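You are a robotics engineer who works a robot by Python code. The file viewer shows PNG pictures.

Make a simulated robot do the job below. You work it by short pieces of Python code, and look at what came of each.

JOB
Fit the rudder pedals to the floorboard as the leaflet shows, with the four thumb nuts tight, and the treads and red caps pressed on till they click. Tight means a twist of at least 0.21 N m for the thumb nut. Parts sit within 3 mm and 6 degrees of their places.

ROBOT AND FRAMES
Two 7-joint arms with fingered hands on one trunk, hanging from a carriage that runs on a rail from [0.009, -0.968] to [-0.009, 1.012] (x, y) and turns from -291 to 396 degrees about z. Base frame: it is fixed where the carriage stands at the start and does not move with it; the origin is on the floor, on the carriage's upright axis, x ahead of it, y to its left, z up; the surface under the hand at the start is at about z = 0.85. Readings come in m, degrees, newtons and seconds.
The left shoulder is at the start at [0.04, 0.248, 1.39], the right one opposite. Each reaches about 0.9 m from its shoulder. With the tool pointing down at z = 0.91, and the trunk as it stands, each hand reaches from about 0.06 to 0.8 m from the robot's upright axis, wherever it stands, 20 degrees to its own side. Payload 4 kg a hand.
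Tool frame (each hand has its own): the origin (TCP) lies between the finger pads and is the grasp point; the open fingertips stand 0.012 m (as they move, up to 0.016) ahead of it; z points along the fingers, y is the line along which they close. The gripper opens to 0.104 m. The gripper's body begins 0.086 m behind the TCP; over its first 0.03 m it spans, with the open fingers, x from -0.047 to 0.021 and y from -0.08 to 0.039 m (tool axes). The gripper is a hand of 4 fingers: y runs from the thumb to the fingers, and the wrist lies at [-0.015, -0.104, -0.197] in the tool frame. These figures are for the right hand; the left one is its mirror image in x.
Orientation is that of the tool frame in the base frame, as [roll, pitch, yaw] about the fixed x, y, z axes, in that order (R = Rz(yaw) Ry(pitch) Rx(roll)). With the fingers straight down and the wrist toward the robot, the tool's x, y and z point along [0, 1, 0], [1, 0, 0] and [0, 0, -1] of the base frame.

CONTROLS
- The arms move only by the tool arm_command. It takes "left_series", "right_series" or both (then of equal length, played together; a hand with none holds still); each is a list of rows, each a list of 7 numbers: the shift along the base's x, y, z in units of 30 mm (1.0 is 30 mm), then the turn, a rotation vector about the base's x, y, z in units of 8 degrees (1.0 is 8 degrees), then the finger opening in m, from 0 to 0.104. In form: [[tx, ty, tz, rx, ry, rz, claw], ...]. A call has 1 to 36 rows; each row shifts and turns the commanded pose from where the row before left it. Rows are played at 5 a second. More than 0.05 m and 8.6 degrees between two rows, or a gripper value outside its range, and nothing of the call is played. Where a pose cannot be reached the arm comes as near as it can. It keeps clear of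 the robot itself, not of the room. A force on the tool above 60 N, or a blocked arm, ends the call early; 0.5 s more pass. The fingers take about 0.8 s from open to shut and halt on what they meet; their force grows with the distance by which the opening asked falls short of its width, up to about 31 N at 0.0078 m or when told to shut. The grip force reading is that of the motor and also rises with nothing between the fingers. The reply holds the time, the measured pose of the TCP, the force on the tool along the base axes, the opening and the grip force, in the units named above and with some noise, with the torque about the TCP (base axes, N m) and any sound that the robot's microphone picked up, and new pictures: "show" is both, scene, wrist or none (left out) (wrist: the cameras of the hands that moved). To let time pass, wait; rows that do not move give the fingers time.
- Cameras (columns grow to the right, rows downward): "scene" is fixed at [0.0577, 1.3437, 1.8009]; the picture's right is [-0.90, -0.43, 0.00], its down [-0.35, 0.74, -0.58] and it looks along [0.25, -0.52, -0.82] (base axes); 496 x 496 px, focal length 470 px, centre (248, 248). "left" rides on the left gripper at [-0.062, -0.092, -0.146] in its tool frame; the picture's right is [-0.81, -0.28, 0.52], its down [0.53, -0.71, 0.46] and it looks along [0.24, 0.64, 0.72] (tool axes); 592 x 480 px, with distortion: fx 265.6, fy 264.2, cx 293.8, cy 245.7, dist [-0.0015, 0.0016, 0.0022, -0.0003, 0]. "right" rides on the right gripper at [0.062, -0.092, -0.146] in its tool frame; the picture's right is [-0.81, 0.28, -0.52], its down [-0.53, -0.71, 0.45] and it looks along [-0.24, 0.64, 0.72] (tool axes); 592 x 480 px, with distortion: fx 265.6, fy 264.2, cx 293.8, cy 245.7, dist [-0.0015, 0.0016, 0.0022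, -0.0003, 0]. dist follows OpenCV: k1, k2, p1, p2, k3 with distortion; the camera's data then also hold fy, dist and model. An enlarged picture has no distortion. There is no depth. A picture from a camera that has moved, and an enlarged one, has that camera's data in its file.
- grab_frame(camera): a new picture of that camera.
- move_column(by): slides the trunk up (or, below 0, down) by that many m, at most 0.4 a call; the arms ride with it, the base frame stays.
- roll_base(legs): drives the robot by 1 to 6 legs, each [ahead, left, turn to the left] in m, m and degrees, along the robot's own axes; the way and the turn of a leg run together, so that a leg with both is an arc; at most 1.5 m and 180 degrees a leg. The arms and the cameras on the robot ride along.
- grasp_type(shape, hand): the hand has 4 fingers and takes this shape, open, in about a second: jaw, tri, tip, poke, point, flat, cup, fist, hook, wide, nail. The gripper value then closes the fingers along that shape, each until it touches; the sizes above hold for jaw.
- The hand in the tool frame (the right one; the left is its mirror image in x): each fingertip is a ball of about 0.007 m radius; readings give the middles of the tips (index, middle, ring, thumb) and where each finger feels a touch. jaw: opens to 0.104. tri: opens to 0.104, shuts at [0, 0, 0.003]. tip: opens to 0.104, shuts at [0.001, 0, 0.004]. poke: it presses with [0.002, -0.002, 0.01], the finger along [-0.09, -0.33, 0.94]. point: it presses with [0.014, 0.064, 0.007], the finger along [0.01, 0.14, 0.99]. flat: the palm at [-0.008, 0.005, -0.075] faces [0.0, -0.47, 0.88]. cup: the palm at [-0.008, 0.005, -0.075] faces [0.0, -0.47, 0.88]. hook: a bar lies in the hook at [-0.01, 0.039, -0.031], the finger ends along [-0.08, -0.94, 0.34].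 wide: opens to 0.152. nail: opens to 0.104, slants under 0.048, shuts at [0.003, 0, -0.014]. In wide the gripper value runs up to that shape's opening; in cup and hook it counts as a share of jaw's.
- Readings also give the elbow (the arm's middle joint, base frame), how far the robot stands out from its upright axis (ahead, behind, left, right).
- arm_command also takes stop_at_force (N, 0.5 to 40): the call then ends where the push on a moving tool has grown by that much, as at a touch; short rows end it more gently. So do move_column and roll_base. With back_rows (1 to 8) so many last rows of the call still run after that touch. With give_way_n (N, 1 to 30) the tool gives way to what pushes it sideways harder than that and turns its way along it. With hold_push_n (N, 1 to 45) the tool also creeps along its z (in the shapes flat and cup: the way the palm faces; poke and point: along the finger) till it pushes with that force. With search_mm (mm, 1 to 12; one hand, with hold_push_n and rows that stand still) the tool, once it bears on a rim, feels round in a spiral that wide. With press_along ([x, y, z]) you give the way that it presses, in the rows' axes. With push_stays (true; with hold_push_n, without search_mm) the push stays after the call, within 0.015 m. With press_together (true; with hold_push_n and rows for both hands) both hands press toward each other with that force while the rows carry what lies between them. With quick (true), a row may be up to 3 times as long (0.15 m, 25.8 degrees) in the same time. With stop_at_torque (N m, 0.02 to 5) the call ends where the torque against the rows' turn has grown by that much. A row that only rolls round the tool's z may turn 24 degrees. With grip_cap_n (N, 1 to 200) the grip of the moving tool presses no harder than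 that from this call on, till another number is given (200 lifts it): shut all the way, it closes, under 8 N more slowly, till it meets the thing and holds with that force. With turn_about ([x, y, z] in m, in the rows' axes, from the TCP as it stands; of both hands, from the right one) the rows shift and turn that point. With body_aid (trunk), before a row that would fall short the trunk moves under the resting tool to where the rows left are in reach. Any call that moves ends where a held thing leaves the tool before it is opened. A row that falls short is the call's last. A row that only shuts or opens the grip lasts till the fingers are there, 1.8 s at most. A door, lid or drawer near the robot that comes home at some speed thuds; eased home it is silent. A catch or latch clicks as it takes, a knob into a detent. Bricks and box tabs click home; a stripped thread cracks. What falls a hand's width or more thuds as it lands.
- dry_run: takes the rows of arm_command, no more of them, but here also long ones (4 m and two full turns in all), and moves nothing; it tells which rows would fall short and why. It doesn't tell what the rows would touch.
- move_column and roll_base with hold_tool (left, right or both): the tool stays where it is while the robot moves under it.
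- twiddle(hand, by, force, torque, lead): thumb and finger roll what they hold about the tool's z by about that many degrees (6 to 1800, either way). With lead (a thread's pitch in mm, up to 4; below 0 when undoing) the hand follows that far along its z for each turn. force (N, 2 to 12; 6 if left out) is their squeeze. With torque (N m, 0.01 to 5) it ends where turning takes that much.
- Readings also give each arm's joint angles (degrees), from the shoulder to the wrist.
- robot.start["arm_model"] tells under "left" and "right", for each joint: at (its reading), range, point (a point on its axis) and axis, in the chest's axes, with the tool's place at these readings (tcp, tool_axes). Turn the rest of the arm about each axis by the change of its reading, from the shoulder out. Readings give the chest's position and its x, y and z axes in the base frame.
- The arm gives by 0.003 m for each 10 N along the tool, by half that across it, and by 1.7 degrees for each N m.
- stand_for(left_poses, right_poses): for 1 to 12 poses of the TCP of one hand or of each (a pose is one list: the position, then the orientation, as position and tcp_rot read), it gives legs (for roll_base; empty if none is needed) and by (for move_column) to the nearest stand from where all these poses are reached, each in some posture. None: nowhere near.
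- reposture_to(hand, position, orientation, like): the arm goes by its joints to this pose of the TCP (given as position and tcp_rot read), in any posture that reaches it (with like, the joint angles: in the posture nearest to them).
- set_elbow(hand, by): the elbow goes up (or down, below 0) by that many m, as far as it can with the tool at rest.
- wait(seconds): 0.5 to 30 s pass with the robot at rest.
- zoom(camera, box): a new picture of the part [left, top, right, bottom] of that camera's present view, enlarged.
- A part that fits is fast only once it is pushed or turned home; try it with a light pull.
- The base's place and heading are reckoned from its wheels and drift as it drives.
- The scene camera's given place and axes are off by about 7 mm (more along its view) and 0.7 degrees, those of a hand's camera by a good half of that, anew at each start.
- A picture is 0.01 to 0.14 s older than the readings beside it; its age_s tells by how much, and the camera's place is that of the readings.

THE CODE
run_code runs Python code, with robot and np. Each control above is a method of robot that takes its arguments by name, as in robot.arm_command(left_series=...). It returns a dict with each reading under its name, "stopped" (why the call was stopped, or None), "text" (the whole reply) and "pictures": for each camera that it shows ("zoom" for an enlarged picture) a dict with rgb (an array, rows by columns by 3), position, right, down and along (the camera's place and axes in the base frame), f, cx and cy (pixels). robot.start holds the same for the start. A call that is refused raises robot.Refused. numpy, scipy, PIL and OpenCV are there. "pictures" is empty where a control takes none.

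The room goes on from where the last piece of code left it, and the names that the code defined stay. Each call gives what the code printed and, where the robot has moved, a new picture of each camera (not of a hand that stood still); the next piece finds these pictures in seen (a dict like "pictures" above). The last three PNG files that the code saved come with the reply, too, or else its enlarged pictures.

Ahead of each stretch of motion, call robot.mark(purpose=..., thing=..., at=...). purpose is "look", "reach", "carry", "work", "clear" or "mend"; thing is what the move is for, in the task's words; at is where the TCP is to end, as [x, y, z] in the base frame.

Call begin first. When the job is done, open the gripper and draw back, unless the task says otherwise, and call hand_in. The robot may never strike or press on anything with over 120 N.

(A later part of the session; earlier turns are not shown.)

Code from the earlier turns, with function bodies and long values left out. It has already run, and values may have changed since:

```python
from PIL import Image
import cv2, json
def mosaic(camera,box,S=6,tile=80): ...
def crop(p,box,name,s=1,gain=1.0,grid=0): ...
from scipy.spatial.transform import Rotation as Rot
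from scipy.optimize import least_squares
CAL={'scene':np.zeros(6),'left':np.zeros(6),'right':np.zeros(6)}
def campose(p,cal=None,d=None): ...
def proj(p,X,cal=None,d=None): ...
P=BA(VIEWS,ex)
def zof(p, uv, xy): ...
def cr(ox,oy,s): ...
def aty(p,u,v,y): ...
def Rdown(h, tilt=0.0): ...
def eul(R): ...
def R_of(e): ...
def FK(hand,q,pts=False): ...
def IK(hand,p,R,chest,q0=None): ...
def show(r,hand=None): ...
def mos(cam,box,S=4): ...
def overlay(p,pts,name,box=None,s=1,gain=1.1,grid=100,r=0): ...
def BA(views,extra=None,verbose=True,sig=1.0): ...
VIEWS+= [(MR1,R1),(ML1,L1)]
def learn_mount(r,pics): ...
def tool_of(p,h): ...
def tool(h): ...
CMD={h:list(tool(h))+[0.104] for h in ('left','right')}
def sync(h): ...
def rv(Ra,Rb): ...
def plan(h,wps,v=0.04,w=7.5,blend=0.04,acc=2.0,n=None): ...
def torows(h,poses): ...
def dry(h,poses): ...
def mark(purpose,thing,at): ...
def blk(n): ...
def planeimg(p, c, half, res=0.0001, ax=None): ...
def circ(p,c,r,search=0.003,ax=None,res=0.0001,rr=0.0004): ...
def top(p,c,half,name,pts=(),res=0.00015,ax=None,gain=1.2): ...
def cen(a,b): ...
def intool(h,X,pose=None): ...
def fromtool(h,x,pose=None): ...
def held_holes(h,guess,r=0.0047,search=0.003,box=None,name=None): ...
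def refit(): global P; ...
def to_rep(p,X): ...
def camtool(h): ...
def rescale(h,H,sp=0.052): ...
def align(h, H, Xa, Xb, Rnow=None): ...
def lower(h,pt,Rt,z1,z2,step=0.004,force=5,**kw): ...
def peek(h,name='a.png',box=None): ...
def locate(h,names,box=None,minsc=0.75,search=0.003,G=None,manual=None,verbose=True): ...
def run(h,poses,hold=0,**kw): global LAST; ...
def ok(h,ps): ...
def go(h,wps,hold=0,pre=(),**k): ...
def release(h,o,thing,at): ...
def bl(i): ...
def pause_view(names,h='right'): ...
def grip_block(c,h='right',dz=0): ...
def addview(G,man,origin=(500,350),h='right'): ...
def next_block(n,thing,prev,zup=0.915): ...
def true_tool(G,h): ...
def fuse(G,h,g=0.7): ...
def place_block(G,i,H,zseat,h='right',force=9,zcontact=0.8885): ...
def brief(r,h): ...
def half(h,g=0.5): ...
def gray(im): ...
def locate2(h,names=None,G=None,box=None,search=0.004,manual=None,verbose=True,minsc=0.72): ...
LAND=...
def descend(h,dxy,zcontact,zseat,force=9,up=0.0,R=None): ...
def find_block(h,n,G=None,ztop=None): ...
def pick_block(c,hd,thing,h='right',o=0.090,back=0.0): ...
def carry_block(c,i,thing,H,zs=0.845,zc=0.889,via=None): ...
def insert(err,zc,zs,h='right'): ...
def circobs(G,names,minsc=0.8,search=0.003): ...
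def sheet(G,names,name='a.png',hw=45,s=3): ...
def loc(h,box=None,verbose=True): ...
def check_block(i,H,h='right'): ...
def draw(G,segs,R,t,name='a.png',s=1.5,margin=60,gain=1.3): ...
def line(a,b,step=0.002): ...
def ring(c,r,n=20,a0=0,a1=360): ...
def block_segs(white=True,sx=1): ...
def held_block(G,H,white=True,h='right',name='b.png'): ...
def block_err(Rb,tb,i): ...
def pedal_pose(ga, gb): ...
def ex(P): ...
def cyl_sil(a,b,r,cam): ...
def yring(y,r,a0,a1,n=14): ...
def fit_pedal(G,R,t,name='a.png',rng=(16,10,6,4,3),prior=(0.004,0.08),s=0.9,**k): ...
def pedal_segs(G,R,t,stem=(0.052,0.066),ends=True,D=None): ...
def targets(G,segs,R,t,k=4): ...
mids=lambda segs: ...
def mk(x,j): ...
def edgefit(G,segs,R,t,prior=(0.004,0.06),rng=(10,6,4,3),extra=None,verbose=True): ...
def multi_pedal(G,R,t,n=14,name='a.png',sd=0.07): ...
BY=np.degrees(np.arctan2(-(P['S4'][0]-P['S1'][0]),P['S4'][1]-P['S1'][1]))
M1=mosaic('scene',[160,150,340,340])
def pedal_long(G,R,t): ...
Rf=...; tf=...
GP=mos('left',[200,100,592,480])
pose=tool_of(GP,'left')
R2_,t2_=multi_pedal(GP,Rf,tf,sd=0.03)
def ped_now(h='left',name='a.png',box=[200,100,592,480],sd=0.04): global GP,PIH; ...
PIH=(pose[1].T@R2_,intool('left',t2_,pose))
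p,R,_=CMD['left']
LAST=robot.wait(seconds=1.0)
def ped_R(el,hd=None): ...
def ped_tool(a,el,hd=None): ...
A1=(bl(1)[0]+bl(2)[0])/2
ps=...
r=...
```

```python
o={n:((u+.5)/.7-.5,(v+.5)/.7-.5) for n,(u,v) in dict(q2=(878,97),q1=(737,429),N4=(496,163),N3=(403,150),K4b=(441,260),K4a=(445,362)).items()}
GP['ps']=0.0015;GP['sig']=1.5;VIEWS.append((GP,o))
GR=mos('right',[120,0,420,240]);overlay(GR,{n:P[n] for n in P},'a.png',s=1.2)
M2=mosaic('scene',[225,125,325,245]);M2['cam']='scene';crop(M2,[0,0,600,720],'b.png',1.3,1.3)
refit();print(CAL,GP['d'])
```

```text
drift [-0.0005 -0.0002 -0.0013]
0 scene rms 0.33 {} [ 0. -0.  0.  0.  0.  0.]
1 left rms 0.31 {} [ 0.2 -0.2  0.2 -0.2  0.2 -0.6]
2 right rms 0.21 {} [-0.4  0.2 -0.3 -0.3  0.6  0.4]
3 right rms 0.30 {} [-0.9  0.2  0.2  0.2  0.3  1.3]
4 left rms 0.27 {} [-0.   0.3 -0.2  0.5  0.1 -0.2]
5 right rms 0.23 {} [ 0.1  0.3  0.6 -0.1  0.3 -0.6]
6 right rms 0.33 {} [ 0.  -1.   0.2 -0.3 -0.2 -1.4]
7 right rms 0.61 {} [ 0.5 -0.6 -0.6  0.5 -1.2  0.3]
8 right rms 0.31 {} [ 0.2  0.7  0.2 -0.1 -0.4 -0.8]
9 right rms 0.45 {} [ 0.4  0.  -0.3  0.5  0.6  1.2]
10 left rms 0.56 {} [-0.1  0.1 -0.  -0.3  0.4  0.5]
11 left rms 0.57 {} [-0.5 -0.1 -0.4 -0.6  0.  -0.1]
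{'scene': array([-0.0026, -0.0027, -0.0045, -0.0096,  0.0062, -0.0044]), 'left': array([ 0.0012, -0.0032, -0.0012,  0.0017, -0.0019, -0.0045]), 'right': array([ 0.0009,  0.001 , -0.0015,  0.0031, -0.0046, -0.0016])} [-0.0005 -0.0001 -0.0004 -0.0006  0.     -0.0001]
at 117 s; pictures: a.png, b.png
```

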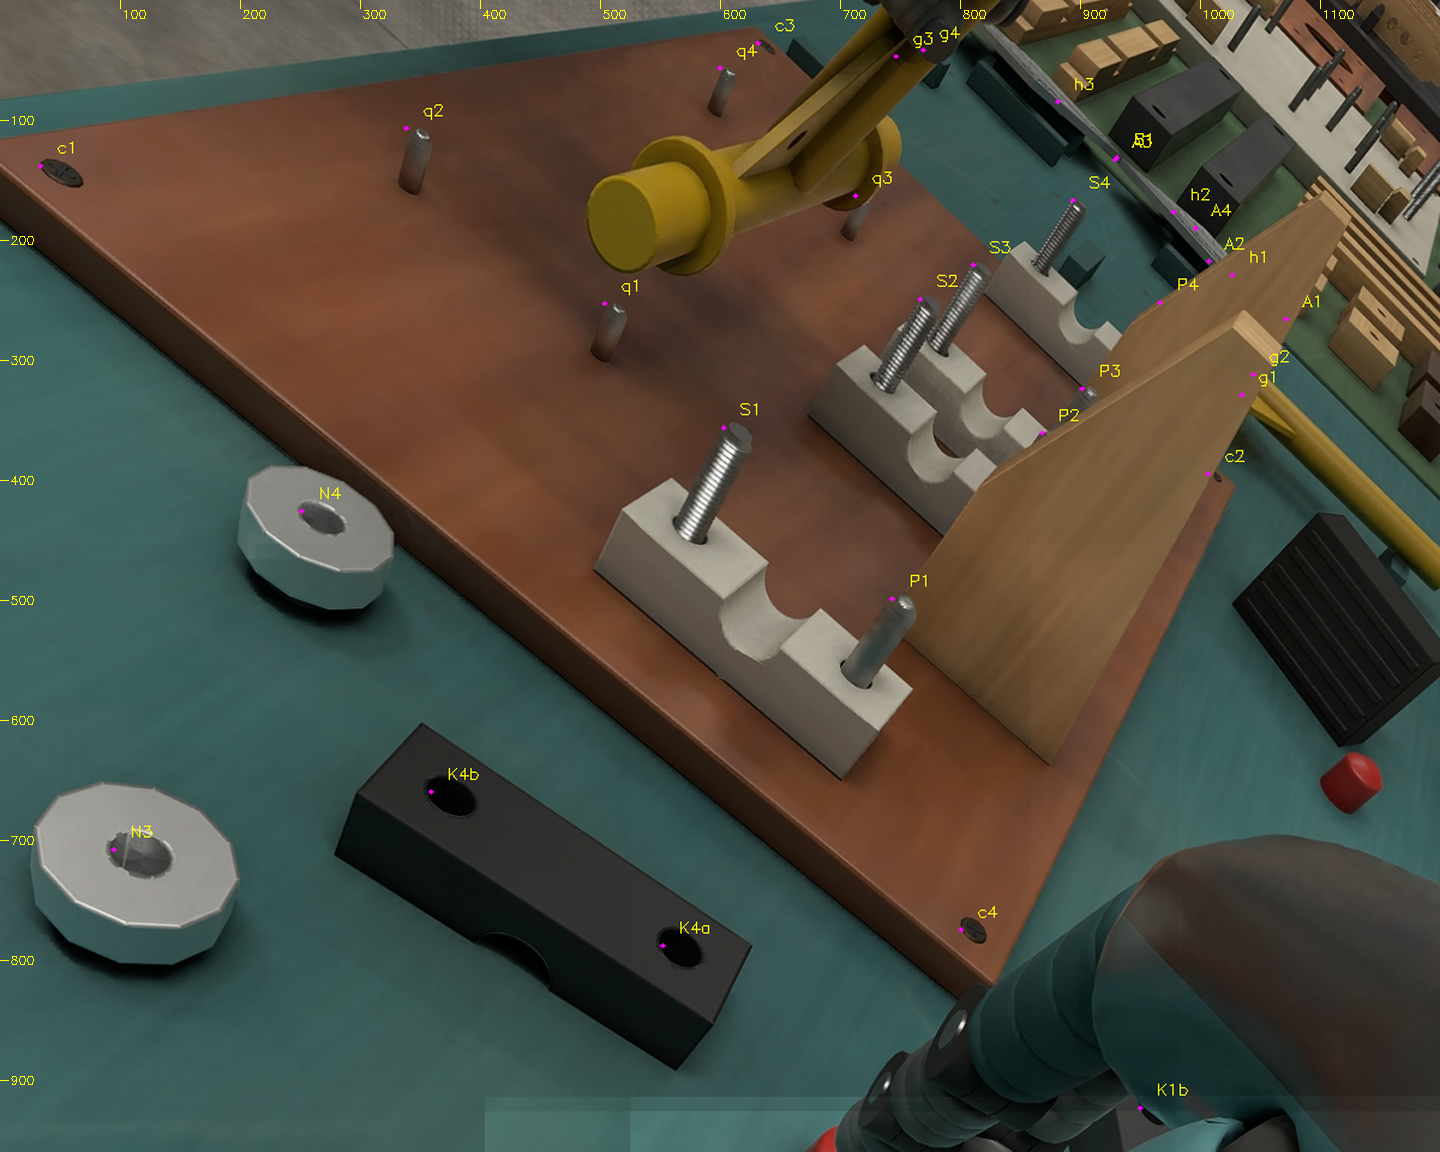

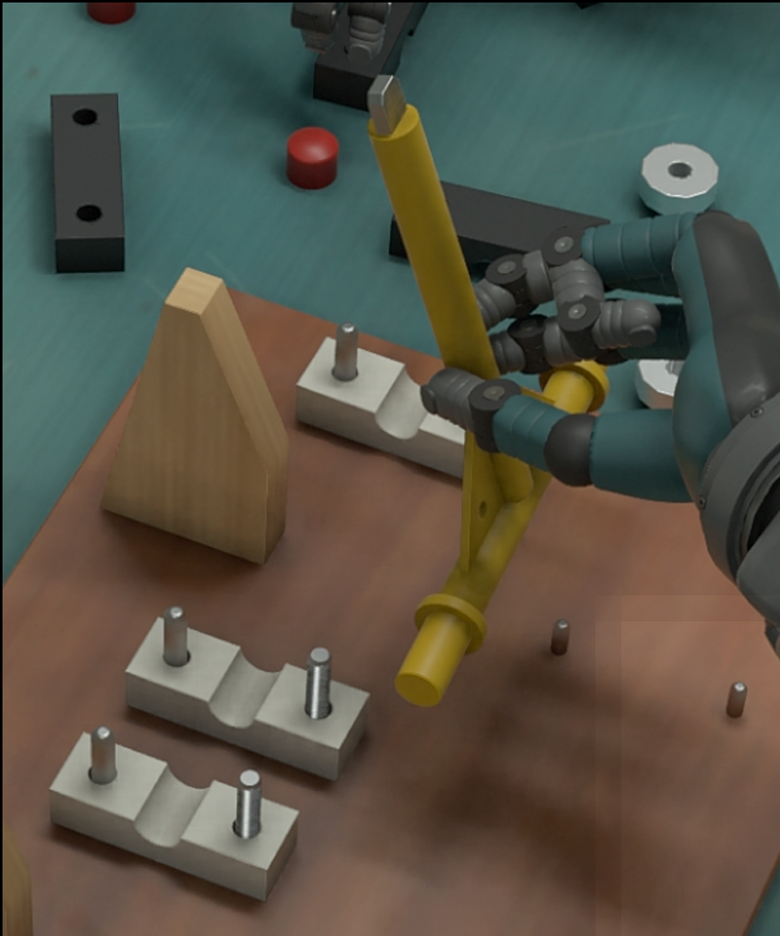

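```python
o={n:((u+.5)/1.2-.5,(v+.5)/1.2-.5) for n,(u,v) in dict(c1=(62,172),q2=(423,133),q4=(729,73),q1=(618,308),S1=(739,432),P1=(905,602),S2=(931,303),S3=(982,269),S4=(1081,204),N4=(322,516),N3=(139,854),K4b=(451,797),K4a=(681,946),c4=(973,930),c2=(1216,477),c3=(767,47),P3=(1091,393)).items()}
GR['ps']=0.001;VIEWS.append((GR,o));refit();print(CAL)
def mvfit(vs,R,t,prior=(0.004,0.05),rng=(10,6,4,3),extra=None):
    R0,t0=R.copy(),np.array(t,float);x=np.zeros(6);pose=lambda x:(Rot.from_rotvec(x[3:]).as_matrix()@R0,t0+x[:3])
    for k in rng:
        R,t=pose(x);T=[]
        for G_,fn in vs:
            sg=fn(G_,R,t);T.append((G_,campose(G_),mids(sg))+targets(G_,sg,R,t,k))
        fs=max(0.8,k/5)
        def es(x):
            R,t=pose(x);out=[]
            for G_,(Rc,tc),Pm,tg,nr,w in T:
                q=(Pm@R.T+t-tc)@Rc;out.append((((q[:,:2]/q[:,2:]*G_['f']+[G_['cx'],G_['cy']]-tg)*nr).sum(1),w))
            return out
        def f(x):
            e=np.concatenate([a*w for a,w in es(x)]);e=np.sign(e)*fs*np.sqrt(np.log1p((e/fs)**2))*0.4
            return np.concatenate([e,x[:3]/prior[0],x[3:]/prior[1],extra(*pose(x)) if extra else []])
        x=least_squares(f,x,x_scale=[.001]*3+[.02]*3,max_nfev=20).x
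    print('mvfit inl',[round(float(((np.abs(a)<1.2)&(w>.3)).mean()),2) for a,w in es(x)])
    return pose(x)
def pedal_all(G,R,t):
    cam=(campose(G)[1]-t)@R;S=pedal_segs(G,R,t,stem=(0.095,0.155));k=np.sign(cam[1])
    if abs(cam[1])>0.15: S+=[yring(k*0.085,0.008,0,360,24),yring(k*0.0582,0.012,0,360,30)]
    return S
def mdraw(vs,R,t,name='a.png',hh=600):
    ims=[]
    for G_,fn in vs:
        im=draw(G_,fn(G_,R,t),R,t,None,1.0,40);ims.append(cv2.resize(im,(int(im.shape[1]*hh/im.shape[0]),hh),interpolation=cv2.INTER_AREA if im.shape[0]>hh else cv2.INTER_CUBIC))
    Image.fromarray(np.hstack(ims)).save(name)
pose=tool_of(GP,'left');R_,t_=multi_pedal(GP,pose[1]@PIH[0],fromtool('left',PIH[1],pose),sd=0.02);print('left only',t_,np.degrees(rv(ped_R(73),R_)))
vs=[(GP,pedal_segs),(GR,pedal_all),(M2,pedal_all)]
R_,t_=mvfit(vs,R_,t_);print('all',t_,np.degrees(rv(ped_R(73),R_)));mdraw(vs,R_,t_)
def wtop(G,R,t):
    w,l=0.013,0.039;S=[]
    for a in (1,-1): S+=[line([w,a*l,0],[w,a*.0085,0]),line([-w,a*l,0],[-w,a*.0085,0]),line([w,a*l,0],[-w,a*l,0]),line([w,a*.0085,0],[-w,a*.0085,0])]
    return S
BP={}
for i in (1,2,3,4):
    c_,h_=bl(i);c_[2]=P['c2'][2]+0.016
    Rb,tb=mvfit([(M1,wtop),(GR,wtop)]+([(M2,wtop)] if i<4 else []),Rdown(h_),c_,prior=(0.001,0.01),rng=(4,3,2),extra=lambda R,t:[R[2,0]/.002,R[2,1]/.002]);BP[i]=tb;print(i,tb,(tb-c_)*1000,np.degrees(np.arctan2(Rb[1,1],Rb[0,1])))
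```

```text
drift [-0.      0.0007 -0.0014]
0 scene rms 0.33 {} [0. 0. 0. 0. 0. 0.]
1 left rms 0.34 {} [ 0.3  0.1  0.1 -0.3  0.  -0.4]
2 right rms 0.21 {} [-0.4 -0.  -0.4 -0.6  0.7  0.2]
3 right rms 0.31 {} [-0.9  0.   0.1  0.3  0.2  1.2]
4 left rms 0.26 {} [ 0.2  0.6 -0.2  0.8 -0.1 -0. ]
5 right rms 0.22 {} [ 0.2  0.4  0.7  0.   0.4 -0.8]
6 right rms 0.33 {} [ 0.1 -1.1  0.3 -0.3 -0.3 -1.6]
7 right rms 0.64 {} [ 0.6 -0.7 -0.5  0.5 -1.4  0.1]
8 right rms 0.30 {} [ 0.3  0.6  0.3 -0.  -0.5 -0.7]
9 right rms 0.44 {} [ 0.6  0.2 -0.3  0.3  0.5  1.1]
10 left rms 0.59 {} [-0.6  0.3  0.3 -0.   0.6  0.4]
11 left rms 0.54 {} [-0.2  0.3 -0.7 -0.4 -0.  -0.2]
12 right rms 0.46 {} [-0.4 -0.5 -0.2 -0.3  0.1  0.9]
{'scene': array([-0.0023, -0.0022, -0.0045, -0.0098,  0.0057, -0.0048]), 'left': array([ 0.0012, -0.0026, -0.0016,  0.0015, -0.0026, -0.0048]), 'right': array([-0.    ,  0.0006, -0.002 ,  0.0037, -0.005 , -0.0019])}
best 0.8651685393258427 0
left only [0.3032 0.5579 0.8952] [-2.2081  1.3122 -0.1359]
mvfit inl [0.8, 0.68, 0.9]
all [0.3013 0.5589 0.8956] [-1.9092  1.2652  0.8712]
mvfit inl [0.88, 0.97, 0.88]
1 [0.3655 0.488  0.8488] [0.2119 0.2141 1.6465] 0.06656190204847473
mvfit inl [0.95, 0.74, 0.98]
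2 [0.3636 0.632  0.849 ] [-0.4765  0.3439  1.7567] 0.434875421473082
mvfit inl [0.98, 0.71, 0.97]
3 [0.3645 0.6873 0.8489] [ 0.8522 -0.4427  1.7311] 0.5384453599760484
mvfit inl [1.0, 0.82]
4 [0.3628 0.8325 0.8491] [0.2365 0.6029 1.889 ] 0.3860259690119782
at 117 s; pictures: none, as the robot has not moved
```

```python
print(P['c2'],P['S1'],P['P1'],P['K4a'],P['N4'],P['q1'])
def set_pih(h,R_,t_):
    global PIH
    p,R,_=CMD[h];PIH=(R.T@R_,(t_-p)@R)
def ped_measure(h,R_,t_,scene_box,useR=True,el=73):
    global GP,GR,M2
    GP=mos(h,[200,60,592,480]);pose=tool_of(GP,h)
    M2=mosaic('scene',scene_box);M2['cam']='scene'
    R_,t_=multi_pedal(GP,pose[1]@PIHc[0],fromtool(h,PIHc[1],pose),sd=0.03,name=None);print('hand cam',t_,np.round(np.degrees(rv(ped_R(el),R_)),1))
    vs=[(M2,pedal_all)]
    if useR:
        G2=mos('right',[120,0,420,240]);G2=locate2('right',G=G2);vs.append((G2,pedal_all))
    Rh=R_.copy()
    R_,t_=mvfit(vs,R_,t_,prior=(0.003,0.02),rng=(12,8,5,3));print('others',t_,np.round(np.degrees(rv(ped_R(el),R_)),1));mdraw(vs,R_,t_)
    return R_,t_
pose=tool_of(GP,'left');PIHc=(pose[1].T@R_,intool('left',t_,pose))
set_pih('left',R_,t_)
A1=(BP[1]+BP[2])/2;print(A1)
ps=plan('left',[ped_tool([A1[0],A1[1],0.895],73),ped_tool([A1[0],A1[1],0.8635],73)],v=0.015,w=4,blend=0.012,acc=2)
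if ok('left',ps):
    r=run('left',ps,stop_at_force=4);print(r['left_joint angles'])
    R_,t_=ped_measure('left',R_,t_,[215,135,315,245])
```

```text
[0.4506 0.8585 0.8312] [0.3393 0.4876 0.876 ] [0.3912 0.488  0.8719] [0.4003 0.384  0.8374] [0.288  0.4206 0.8352] [0.2788 0.559  0.8448]
[0.3645 0.56   0.8489]
t=121.3 left cmd=[0.3819 0.5565 0.9224] cam-cmd=[0.3 1.9 0.2] read-cmd=[ 0.9  2.1 -0.3] rerr=[0.2 0.  0.1] F=[0.0, 0.7, -2.1] T=[-0.01, 0.0, -0.06] open=0.0091 gf=20.0
   > left_touch: [[-0.0065, 0.0059, 0.0023], [0.0088, 0.005, 0.0021], -, [0.0001, -0.0108, 0.0019]]
[-17.0, -1.0, -39.4, 84.8, 27.1, 3.7, -114.8]
best 0.8258426966292135 13
hand cam [0.3727 0.5544 0.8625] [-4.2 -4.2 -2.9]
locate [-0.6 -0.7  0.1 -0.5 -0.1  0.3] {'P1': (0.5, 0.85), 'c1': (0.2, 0.98), 'c4': (0.1, 0.98), 'K4a': (0.8, 0.98), 'K4b': (1.2, 0.95), 'N4': (0.2, 0.99)}
mvfit inl [0.56, 0.43]
others [0.373  0.557  0.8611] [-4.  -4.7 -3.8]
at 121 s; pictures: scene, left, a.png
```

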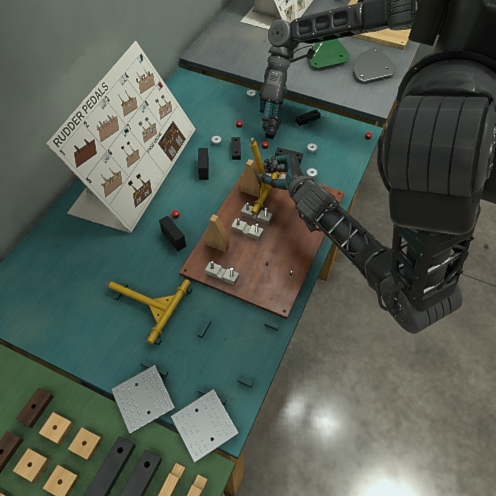

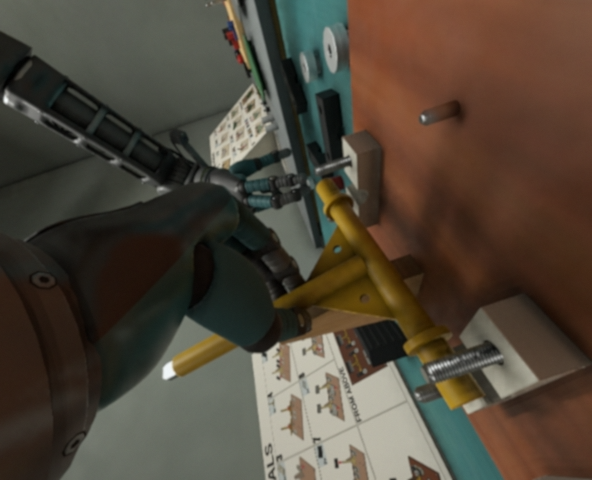

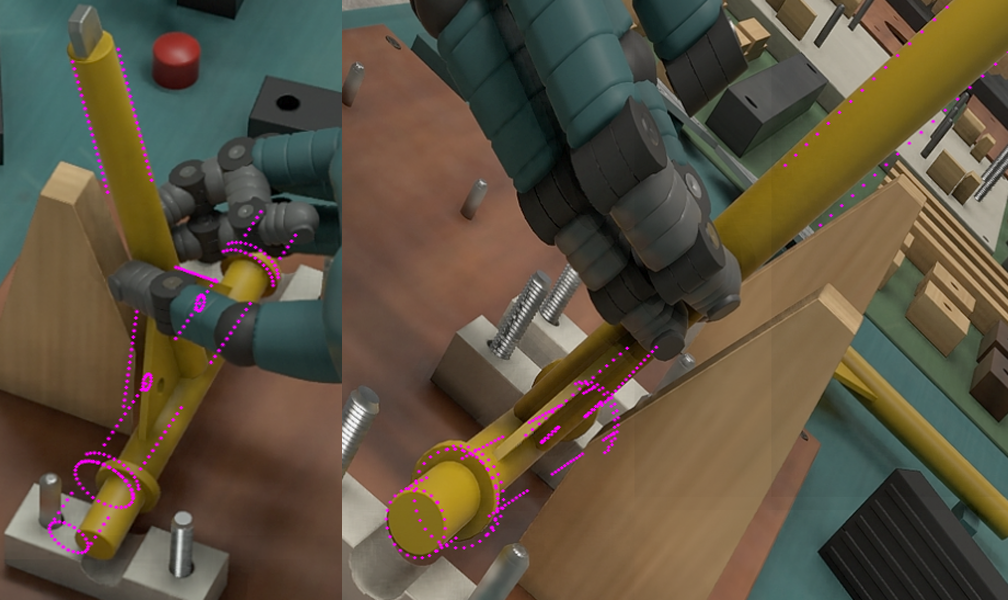

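```python
G2=mos('right',[120,0,420,240]);G2=locate2('right',G=G2)
def mvscore(vs,R,t):
    s=[]
    for G_,fn in vs:
        sg=fn(G_,R,t);tg,nr,w=targets(G_,sg,R,t,3);e=((proj(G_,mids(sg)@R.T+t)-tg)*nr).sum(1);s.append(((np.abs(e)<1.2)&(w>.3)).mean())
    return np.mean(s)
import io,contextlib
def mvmulti(vs,R,t,n=12,sd=0.05,st=0.002,good=0.75):
    rs=np.random.RandomState(1);best=None;piv=t+R@[0.06,0,0]
    for i in range(n):
        dR=Rot.from_rotvec(rs.randn(3)*sd*(i>0)).as_matrix();R1=dR@R;t1=piv+dR@(t-piv)+rs.randn(3)*st*(i>0)
        with contextlib.redirect_stdout(io.StringIO()): R1,t1=mvfit(vs,R1,t1,prior=(0.006,0.1),rng=(24,14,8,4,3))
        s=mvscore(vs,R1,t1)
        if best is None or s>best[0]: best=(s,R1,t1)
        if s>good: break
    print('score %.2f'%best[0],i);return best[1:]
vs=[(M2,pedal_all),(G2,pedal_all)]
R_,t_=mvmulti(vs,ped_R(73),np.r_[A1[:2],0.8635]);print(t_,np.degrees(rv(ped_R(73),R_)));mdraw(vs+[(GP,pedal_segs)],R_,t_)
```

```text
locate [-0.6 -0.7  0.1 -0.5 -0.1  0.3] {'P1': (0.5, 0.85), 'c1': (0.2, 0.98), 'c4': (0.1, 0.98), 'K4a': (0.8, 0.98), 'K4b': (1.2, 0.95), 'N4': (0.2, 0.99)}
score 0.85 0
[0.3675 0.5584 0.8623] [-2.4632 -2.3585 -0.2271]
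at 121 s; pictures: a.png
```

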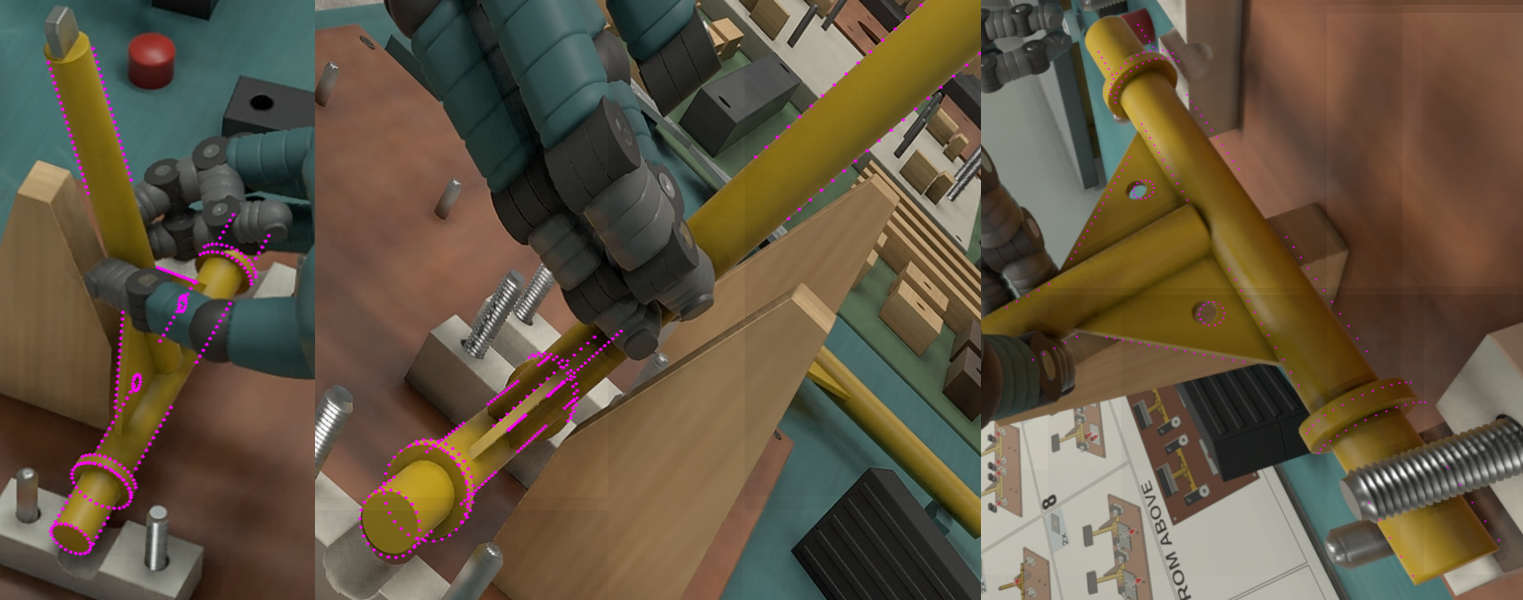

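```python
set_pih('left',R_,t_)
o=CMD['left'][2]
ps=[ped_tool([A1[0]+0.001,A1[1]-0.0005,0.8622],75)]+[ped_tool([A1[0],A1[1],z],75) for z in (0.861,0.859,0.857,0.855,0.853,0.851,0.849,0.8475,0.846)]
ps=[(p,R,o) for p,R,_ in ps]
r=run('left',ps,stop_at_force=4)
def ped_meas(R_,t_,box,useR=True,el=75):
    M2=mosaic('scene',box);M2['cam']='scene';vs=[(M2,pedal_all)]
    if useR: vs.append((locate2('right',G=mos('right',[120,0,420,240])),pedal_all))
    R_,t_=mvmulti(vs,R_,t_,good=0.7,n=6,sd=0.03);print(t_,np.round(np.degrees(rv(ped_R(el),R_)),1));mdraw(vs,R_,t_,hh=750);return R_,t_
p,R,_=CMD['left'];R_,t_=ped_meas(R@PIH[0],p+R@PIH[1],[215,135,315,245])
```

```text
t=123.5 left cmd=[0.3793 0.5557 0.9059] cam-cmd=[1.6 0.5 1.1] read-cmd=[1.  1.3 1.7] rerr=[ 0.3 -0.  -0.1] F=[-0.4, 0.7, -1.1] T=[-0.03, 0.0, 0.03] open=0.0085 gf=20.2
   > left_touch: [[-0.0057, 0.0061, 0.0029], [0.0095, 0.0048, 0.0029], -, [0.0012, -0.0094, 0.003]]
locate [-0.6 -0.7 -0.  -0.4 -0.2  0.2] {'P1': (0.5, 0.8), 'c1': (0.2, 0.98), 'c4': (0.1, 0.98), 'K4a': (0.8, 0.98), 'K4b': (1.2, 0.94), 'N4': (0.3, 0.99)}
score 0.85 0
[0.3642 0.5592 0.8485] [ 0.2  0.6 -0.1]
at 124 s; pictures: scene, left, a.png
```

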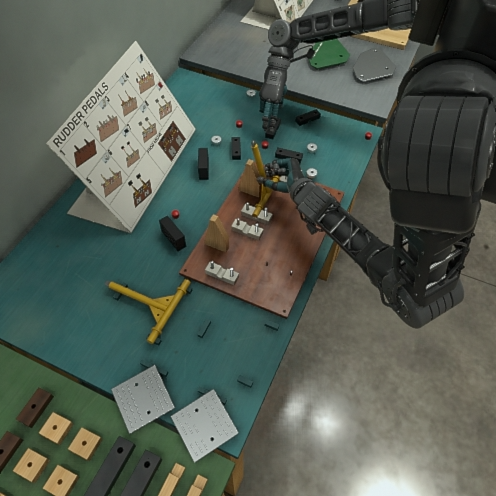

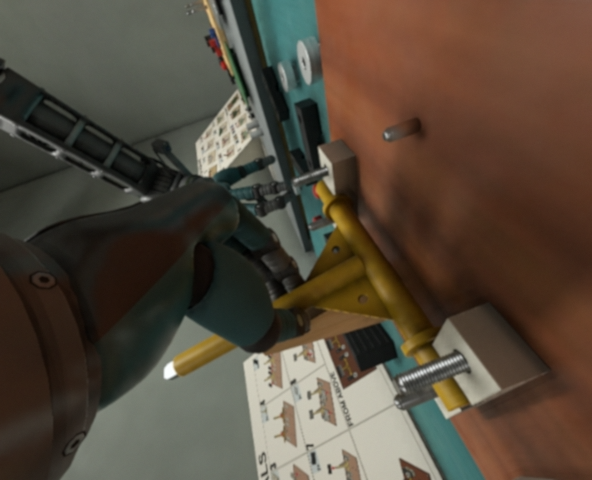

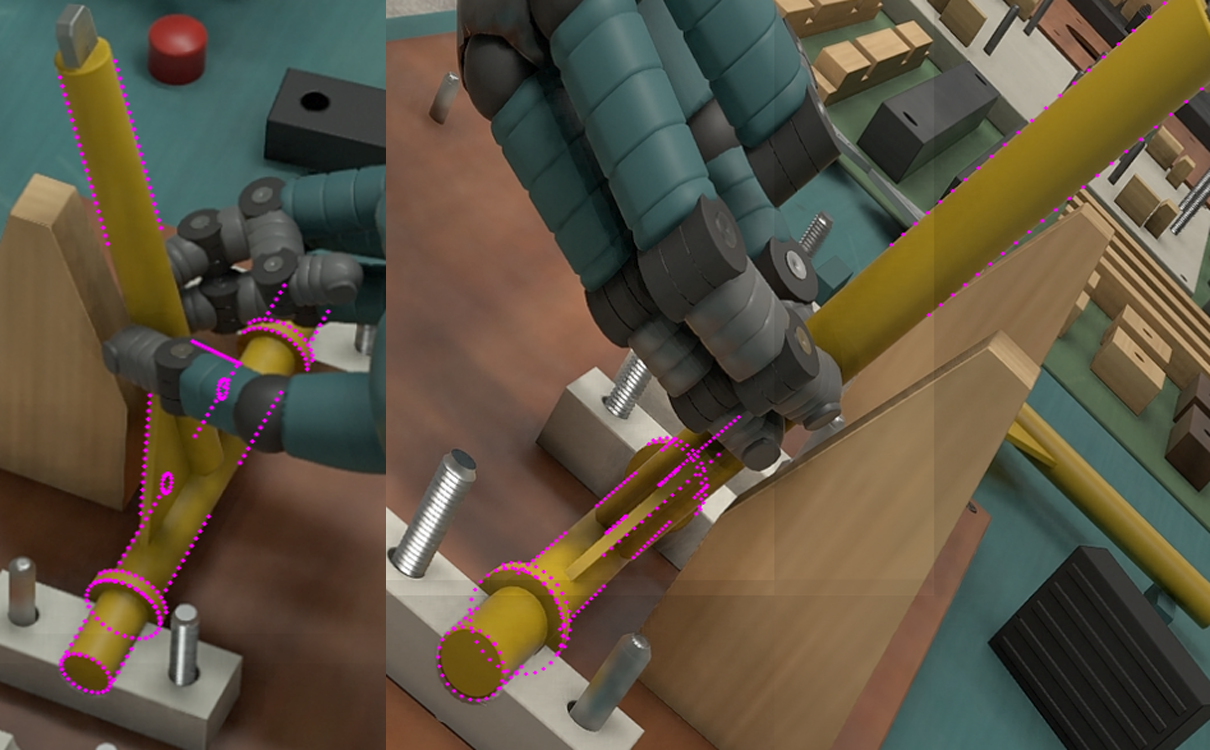

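```python
set_pih('left',R_,t_)
ps=[ped_tool(t_+[0,0,-0.0005],e) for e in (72.5,70.5)];ps=[(p,R,CMD['left'][2]) for p,R,_ in ps]
r=run('left',ps,stop_at_force=3)
p,R,_=CMD['left'];back=p-R[:,2]*0.05
release('left',0.05,'rudder pedal',back)
ha,hb=P['g1'].copy(),P['g2'].copy()
axF,RpF=pedal_pose(ha,hb);axF=axF+RpF@[0.0005,0,-0.0004];print(axF,RpF[:,0])
gp=axF+RpF@[0.0615,0,0.002];Rg=RpF@Rdown(-90)
mark('reach','rudder pedal',gp);half('left',0.7)
ps=plan('left',[(back,None,None),([0.31,0.74,1.0],Rdown(-90,-35),None),([0.46,0.95,0.96],Rg,0.04),(gp+[0,0,0.028],None,0.036)],blend=0.05)
if ok('left',ps):
    r=run('left',ps,hold=1);print(r['left_joint angles'])
    GP=mos('left',[200,60,592,480])
    R2_,t2_=multi_pedal(GP,RpF,axF,sd=0.02);print(t2_-axF,np.degrees(rv(RpF,R2_)))
    print('stem in tool',intool('left',t2_+R2_@[0.0615,0,0],tool_of(GP,'left')))
```

```text
t=124.3 left cmd=[0.3832 0.5559 0.9042] cam-cmd=[-0.2  2.5  1.2] read-cmd=[-1.2  2.9  2.2] rerr=[ 0.2  0.2 -0.1] F=[1.2, 0.4, 2.9] T=[-0.03, 0.01, 0.08] open=0.0085 gf=20.7
   > left_touch: [[-0.0054, 0.0069, 0.0029], [0.0094, 0.006, 0.0032], -, [0.0009, -0.0104, 0.0016]]
t=126.2 left cmd=[0.3832 0.5559 0.9042] cam-cmd=[-0.3  2.5  1. ] read-cmd=[-1.5  0.6  0.3] rerr=[ 0.3  0.2 -0.2] F=[0.3, -0.8, 0.2] T=[0.03, 0.02, 0.02] open=0.0502 gf=0.1
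   > left_mean force: [0.75, -0.07, 0.52]
[0.4264 0.9724 0.8392] [ 0.9999  0.0113 -0.    ]
t=130.2 left cmd=[0.4879 0.9731 0.8692] cam-cmd=[ 0.9  1.2 -0.4] read-cmd=[1.9 1.3 1.1] rerr=[ 0.2 -0.2 -0.1] F=[-0.4, 0.3, 0.3] T=[0.02, 0.04, 0.02] open=0.036 gf=0.1
[22.5, 26.3, -17.2, 54.9, 69.4, -78.2, -101.4]
best 0.9887640449438202 0
[ 0.0005 -0.0001 -0.0009] [ 0.1854 -0.0537 -0.1114]
stem in tool [-0.0005  0.0015  0.0304]
at 130 s; pictures: scene, left, a.png
```

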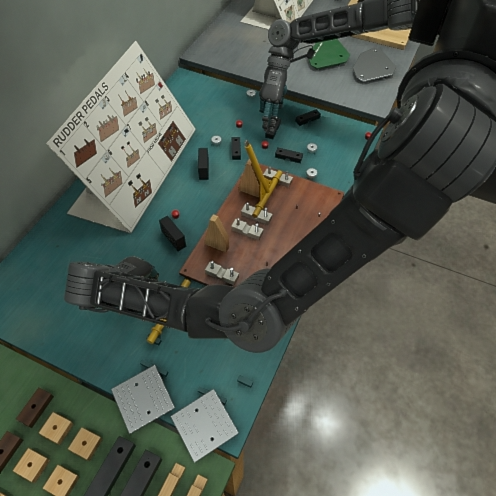

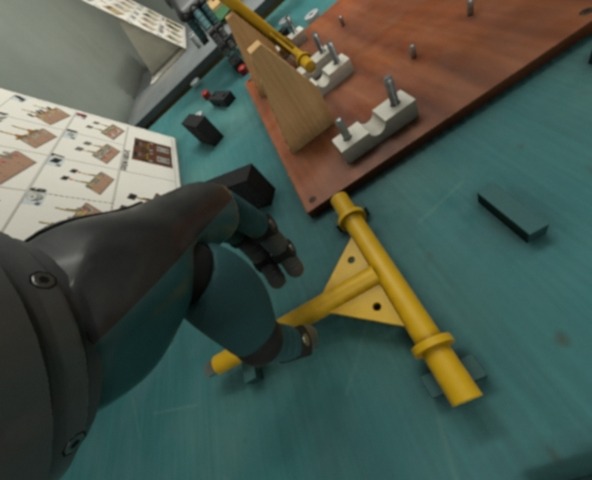

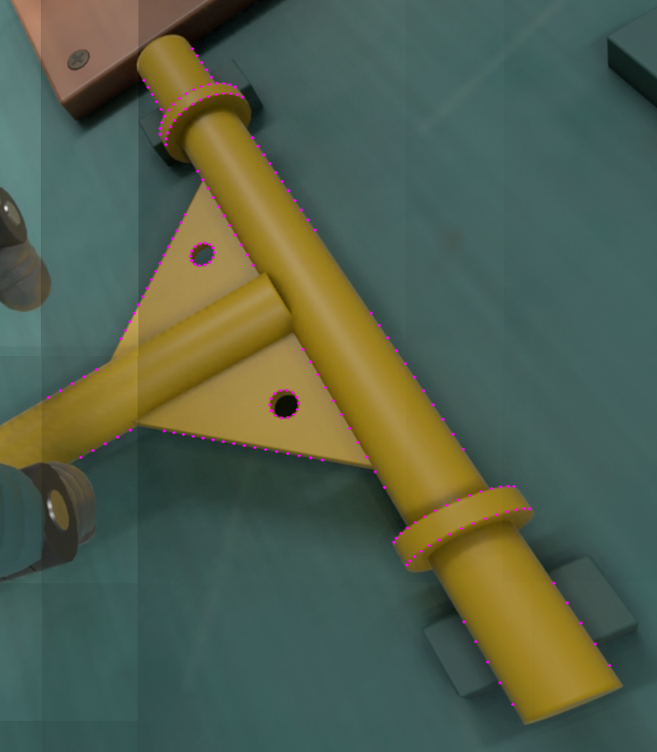

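```python
p,R,o=CMD['left'];q=p+R@[-0.0003,0.001,0.028]
r=go('left',[((p+q)/2+R@[0,0.0005,0],None,None),(q,None,None)],v=0.012)
if abs(r['left_force'][2])>3: raise RuntimeError('touch')
r=run('left',[(q,R,0.0)]*2,grip_cap_n=20);print(r['left_fingertips'])
GP=mos('left',[200,100,592,480]);pose=tool_of(GP,'left')
R2_,t2_=multi_pedal(GP,R2_,t2_,sd=0.03);print('stem in tool',intool('left',t2_+R2_@[0.0615,0,0],pose),np.degrees(rv(RpF,R2_)))
PIH=(pose[1].T@R2_,intool('left',t2_,pose))
```

```text
t=131.5 left cmd=[0.4876 0.9721 0.8412] cam-cmd=[ 0.8 -0.4  0.7] read-cmd=[ 0.2  0.1 -0.5] rerr=[ 0.1 -0.2 -0.1] F=[0.2, -0.4, -0.1] T=[0.01, -0.02, 0.0] open=0.036 gf=0.0
t=133.4 left cmd=[0.4876 0.9721 0.8412] cam-cmd=[ 0.5 -0.8  0.2] read-cmd=[-0.1 -0.4 -0.8] rerr=[ 0.1 -0.1 -0.1] F=[-1.1, -0.2, 0.1] T=[-0.02, 0.01, -0.01] open=0.0079 gf=19.9
   > left_mean force: [-0.03, -0.14, 0.13]
   > left_touch: [[-0.0086, 0.0052, 0.0043], [0.0084, 0.0056, 0.0028], -, [-0.0003, -0.0098, 0.0015]]
[[-0.0086, 0.0104, 0.004], [0.0086, 0.009, 0.0042], [0.0254, -0.0072, -0.0622], [0.0001, -0.015, 0.0034]]
best 0.9775280898876404 0
stem in tool [ 0.0007 -0.0016  0.0012] [-0.0398 -0.2952 -0.1556]
at 133 s; pictures: scene, left, a.png
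```

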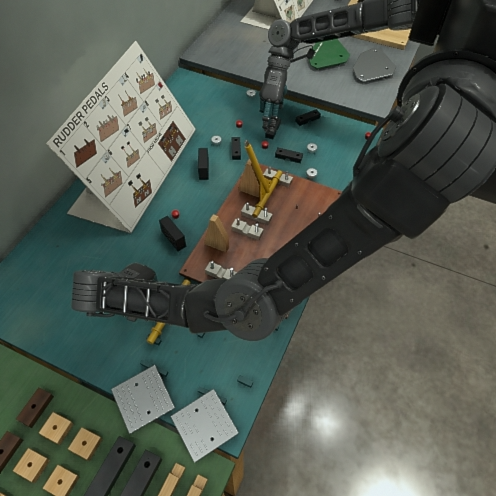

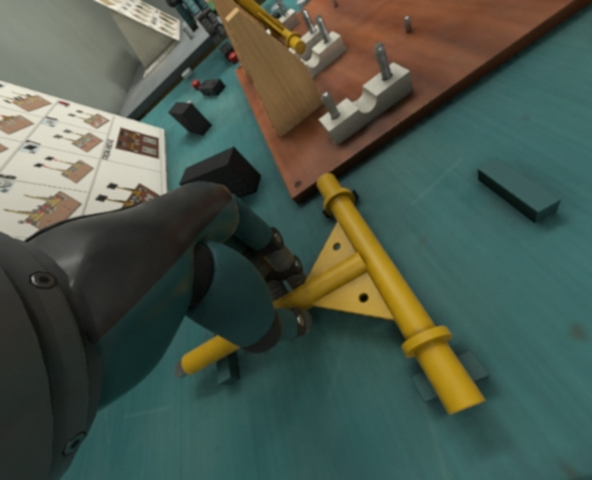

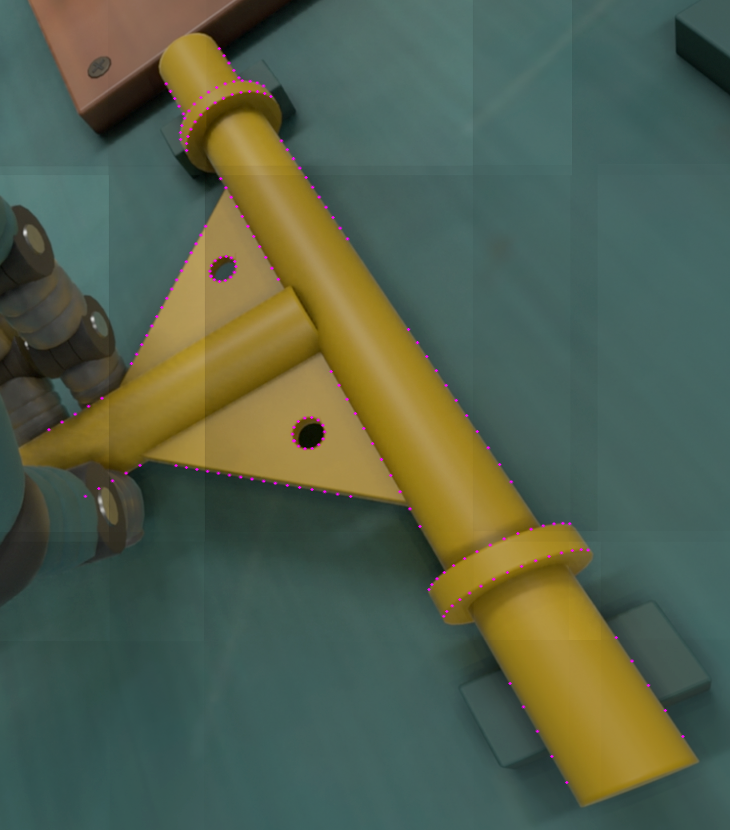

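```python
A2=(BP[3]+BP[4])/2;print(A2)
mark('carry','rudder pedal',ped_tool(A2,72)[0])
ps=plan('left',[ped_tool(t2_+[0,0,0.025],3),ped_tool([0.385,0.965,0.895],35),ped_tool([0.345,0.88,0.905],68),ped_tool([0.352,A2[1],0.905],73),ped_tool([A2[0]-0.003,A2[1],0.895],73),ped_tool([A2[0]-0.003,A2[1],0.870],73)],v=0.028,w=6.5,blend=0.03,acc=3)
print(len(ps))
if ok('left',ps):
    r=run('left',ps);print(r['left_joint angles'],r['left_fingertips'])
    GP=mos('left',[200,60,592,480]);pose=tool_of(GP,'left')
    R_,t_=multi_pedal(GP,pose[1]@PIH[0],fromtool('left',PIH[1],pose),sd=0.04,name='b.png');print('hand cam',t_,np.round(np.degrees(rv(ped_R(75),R_)),1))
    M2=mosaic('scene',[180,170,290,300]);M2['cam']='scene'
    overlay(GP,{n:P[n] for n in LAND if n in P},'a.png',s=0.7);draw(M2,pedal_all(M2,R_,t_),R_,t_,'c.png',1.2)
```

```text
[0.3636 0.7599 0.849 ]
20
DRY: left hand would fall short: row 14, 15, 16, 17, 18, 19 (row 14: joint 7 at its end (1 is at the shoulder); short by 0.007 m and 1.0 degrees; another posture of the arm reaches the last pose; with body_aid the robot looks for a place from which the rows are in reach)
left fingertips at the last pose, as now bent (base frame): [[0.379, 0.749, 0.919], [0.385, 0.749, 0.936], [0.326, 0.765, 0.971], [0.381, 0.774, 0.928]]
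at 133 s; pictures: scene
```

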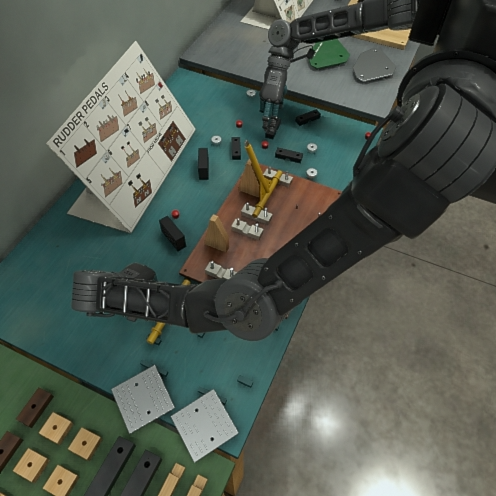

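```python
def mkpath(w1,e1,w2,e2,e3=73):
    return plan('left',[ped_tool(t2_+[0,0,0.025],3),ped_tool(w1,e1),ped_tool(w2,e2),ped_tool([A2[0]-0.003,A2[1],0.897],e3),ped_tool([A2[0]-0.003,A2[1],0.870],e3)],v=0.028,w=6.5,blend=0.03,acc=3)
for a in [([0.385,0.965,0.895],35,[0.35,0.80,0.905],70),([0.36,0.94,0.895],20,[0.30,0.77,0.905],55),([0.33,0.94,0.895],20,[0.28,0.76,0.905],50),([0.42,0.97,0.895],50,[0.36,0.86,0.905],73),([0.36,0.96,0.895],25,[0.32,0.78,0.905],62,70)]:
    ps=mkpath(*a);print(a,len(ps),robot.dry_run(left_series=torows('left',ps))['text'].split('\n')[0][:150])
q=LAST['left_joint angles'];chest=np.array(LAST['chest position'])
for p,R,o in mkpath([0.385,0.965,0.895],35,[0.35,0.80,0.905],70)[::2]:
    q,e,m=IK('left',p,R,chest,q);print(np.round(q),round(e,1))
```

```text
([0.385, 0.965, 0.895], 35, [0.35, 0.8, 0.905], 70) 18 every row is in reach
([0.36, 0.94, 0.895], 20, [0.3, 0.77, 0.905], 55) 18 every row is in reach
([0.33, 0.94, 0.895], 20, [0.28, 0.76, 0.905], 50) 20 every row is in reach
([0.42, 0.97, 0.895], 50, [0.36, 0.86, 0.905], 73) 21 left hand would fall short: row 15, 19, 20 (row 15: joint 7 at its end (1 is at the shoulder); short by 0.017 m and 3.0 degrees; another posture of th
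([0.36, 0.96, 0.895], 25, [0.32, 0.78, 0.905], 62, 70) 17 every row is in reach
[  28.   33.  -39.   49.   88.  -67. -104.] 0.0
[ 22.  39. -37.  65.  88. -63. -99.] 0.0
[   6.   45.  -27.   83.   86.  -53. -101.] 0.0
[  -7.   50.  -21.   96.   87.  -39. -107.] 0.0
[ -10.   59.  -33.  105.   91.  -15. -112.] 0.0
[ -7.  60. -46. 110. -63.  -3.  36.] 0.0
[  4.  59. -66. 112. -85. -22.  49.] 0.0
[  5.  51. -71. 108. -89. -30.  44.] 0.0
[  7.  46. -75. 101. -93. -33.  47.] 0.0
at 133 s; pictures: scene
```

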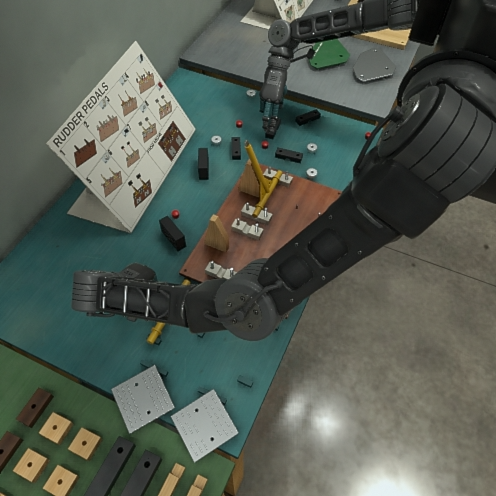

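```python
ps=plan('left',[ped_tool(t2_+[0,0,0.025],3),ped_tool([0.36,0.94,0.895],20),ped_tool([0.305,0.77,0.905],55),ped_tool([A2[0]-0.003,A2[1],0.897],72),ped_tool([A2[0]-0.003,A2[1],0.870],72)],v=0.026,w=5.5,blend=0.03,acc=3)
print(len(ps))
if ok('left',ps):
    r=run('left',ps);print(r['left_joint angles'],r['left_fingertips'])
    GP=mos('left',[200,60,592,480]);pose=tool_of(GP,'left')
    R_,t_=multi_pedal(GP,pose[1]@PIH[0],fromtool('left',PIH[1],pose),sd=0.04,name='b.png');print('hand cam',t_,np.round(np.degrees(rv(ped_R(75),R_)),1))
    M2=mosaic('scene',[180,170,290,300]);M2['cam']='scene'
    overlay(GP,{n:P[n] for n in LAND if n in P},'a.png',s=0.7);draw(M2,pedal_all(M2,R_,t_),R_,t_,'c.png',1.2)
```

```text
19
t=137.6 left cmd=[0.3783 0.7585 0.9282] cam-cmd=[0.5 0.9 0.2] read-cmd=[1.9 0.  0.8] rerr=[-0.2 -0.3  0.4] F=[-1.0, -0.3, -2.5] T=[-0.01, -0.01, 0.04] open=0.0073 gf=20.0
   > left_touch: [[-0.0097, 0.0059, 0.0025], [0.0083, 0.0059, 0.0023], -, [-0.0007, -0.0102, 0.0018]]
[-14.1, 36.2, -45.9, 100.8, 59.0, 15.0, -120.0] [[-0.0091, 0.009, 0.0037], [0.0075, 0.0106, 0.0039], [0.0254, -0.0041, -0.065], [0.0004, -0.014, 0.0032]]
best 0.8539325842696629 7
hand cam [0.3649 0.7605 0.8682] [0.8 0.6 0.1]
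at 138 s; pictures: scene, left, b.png, a.png, c.png
```

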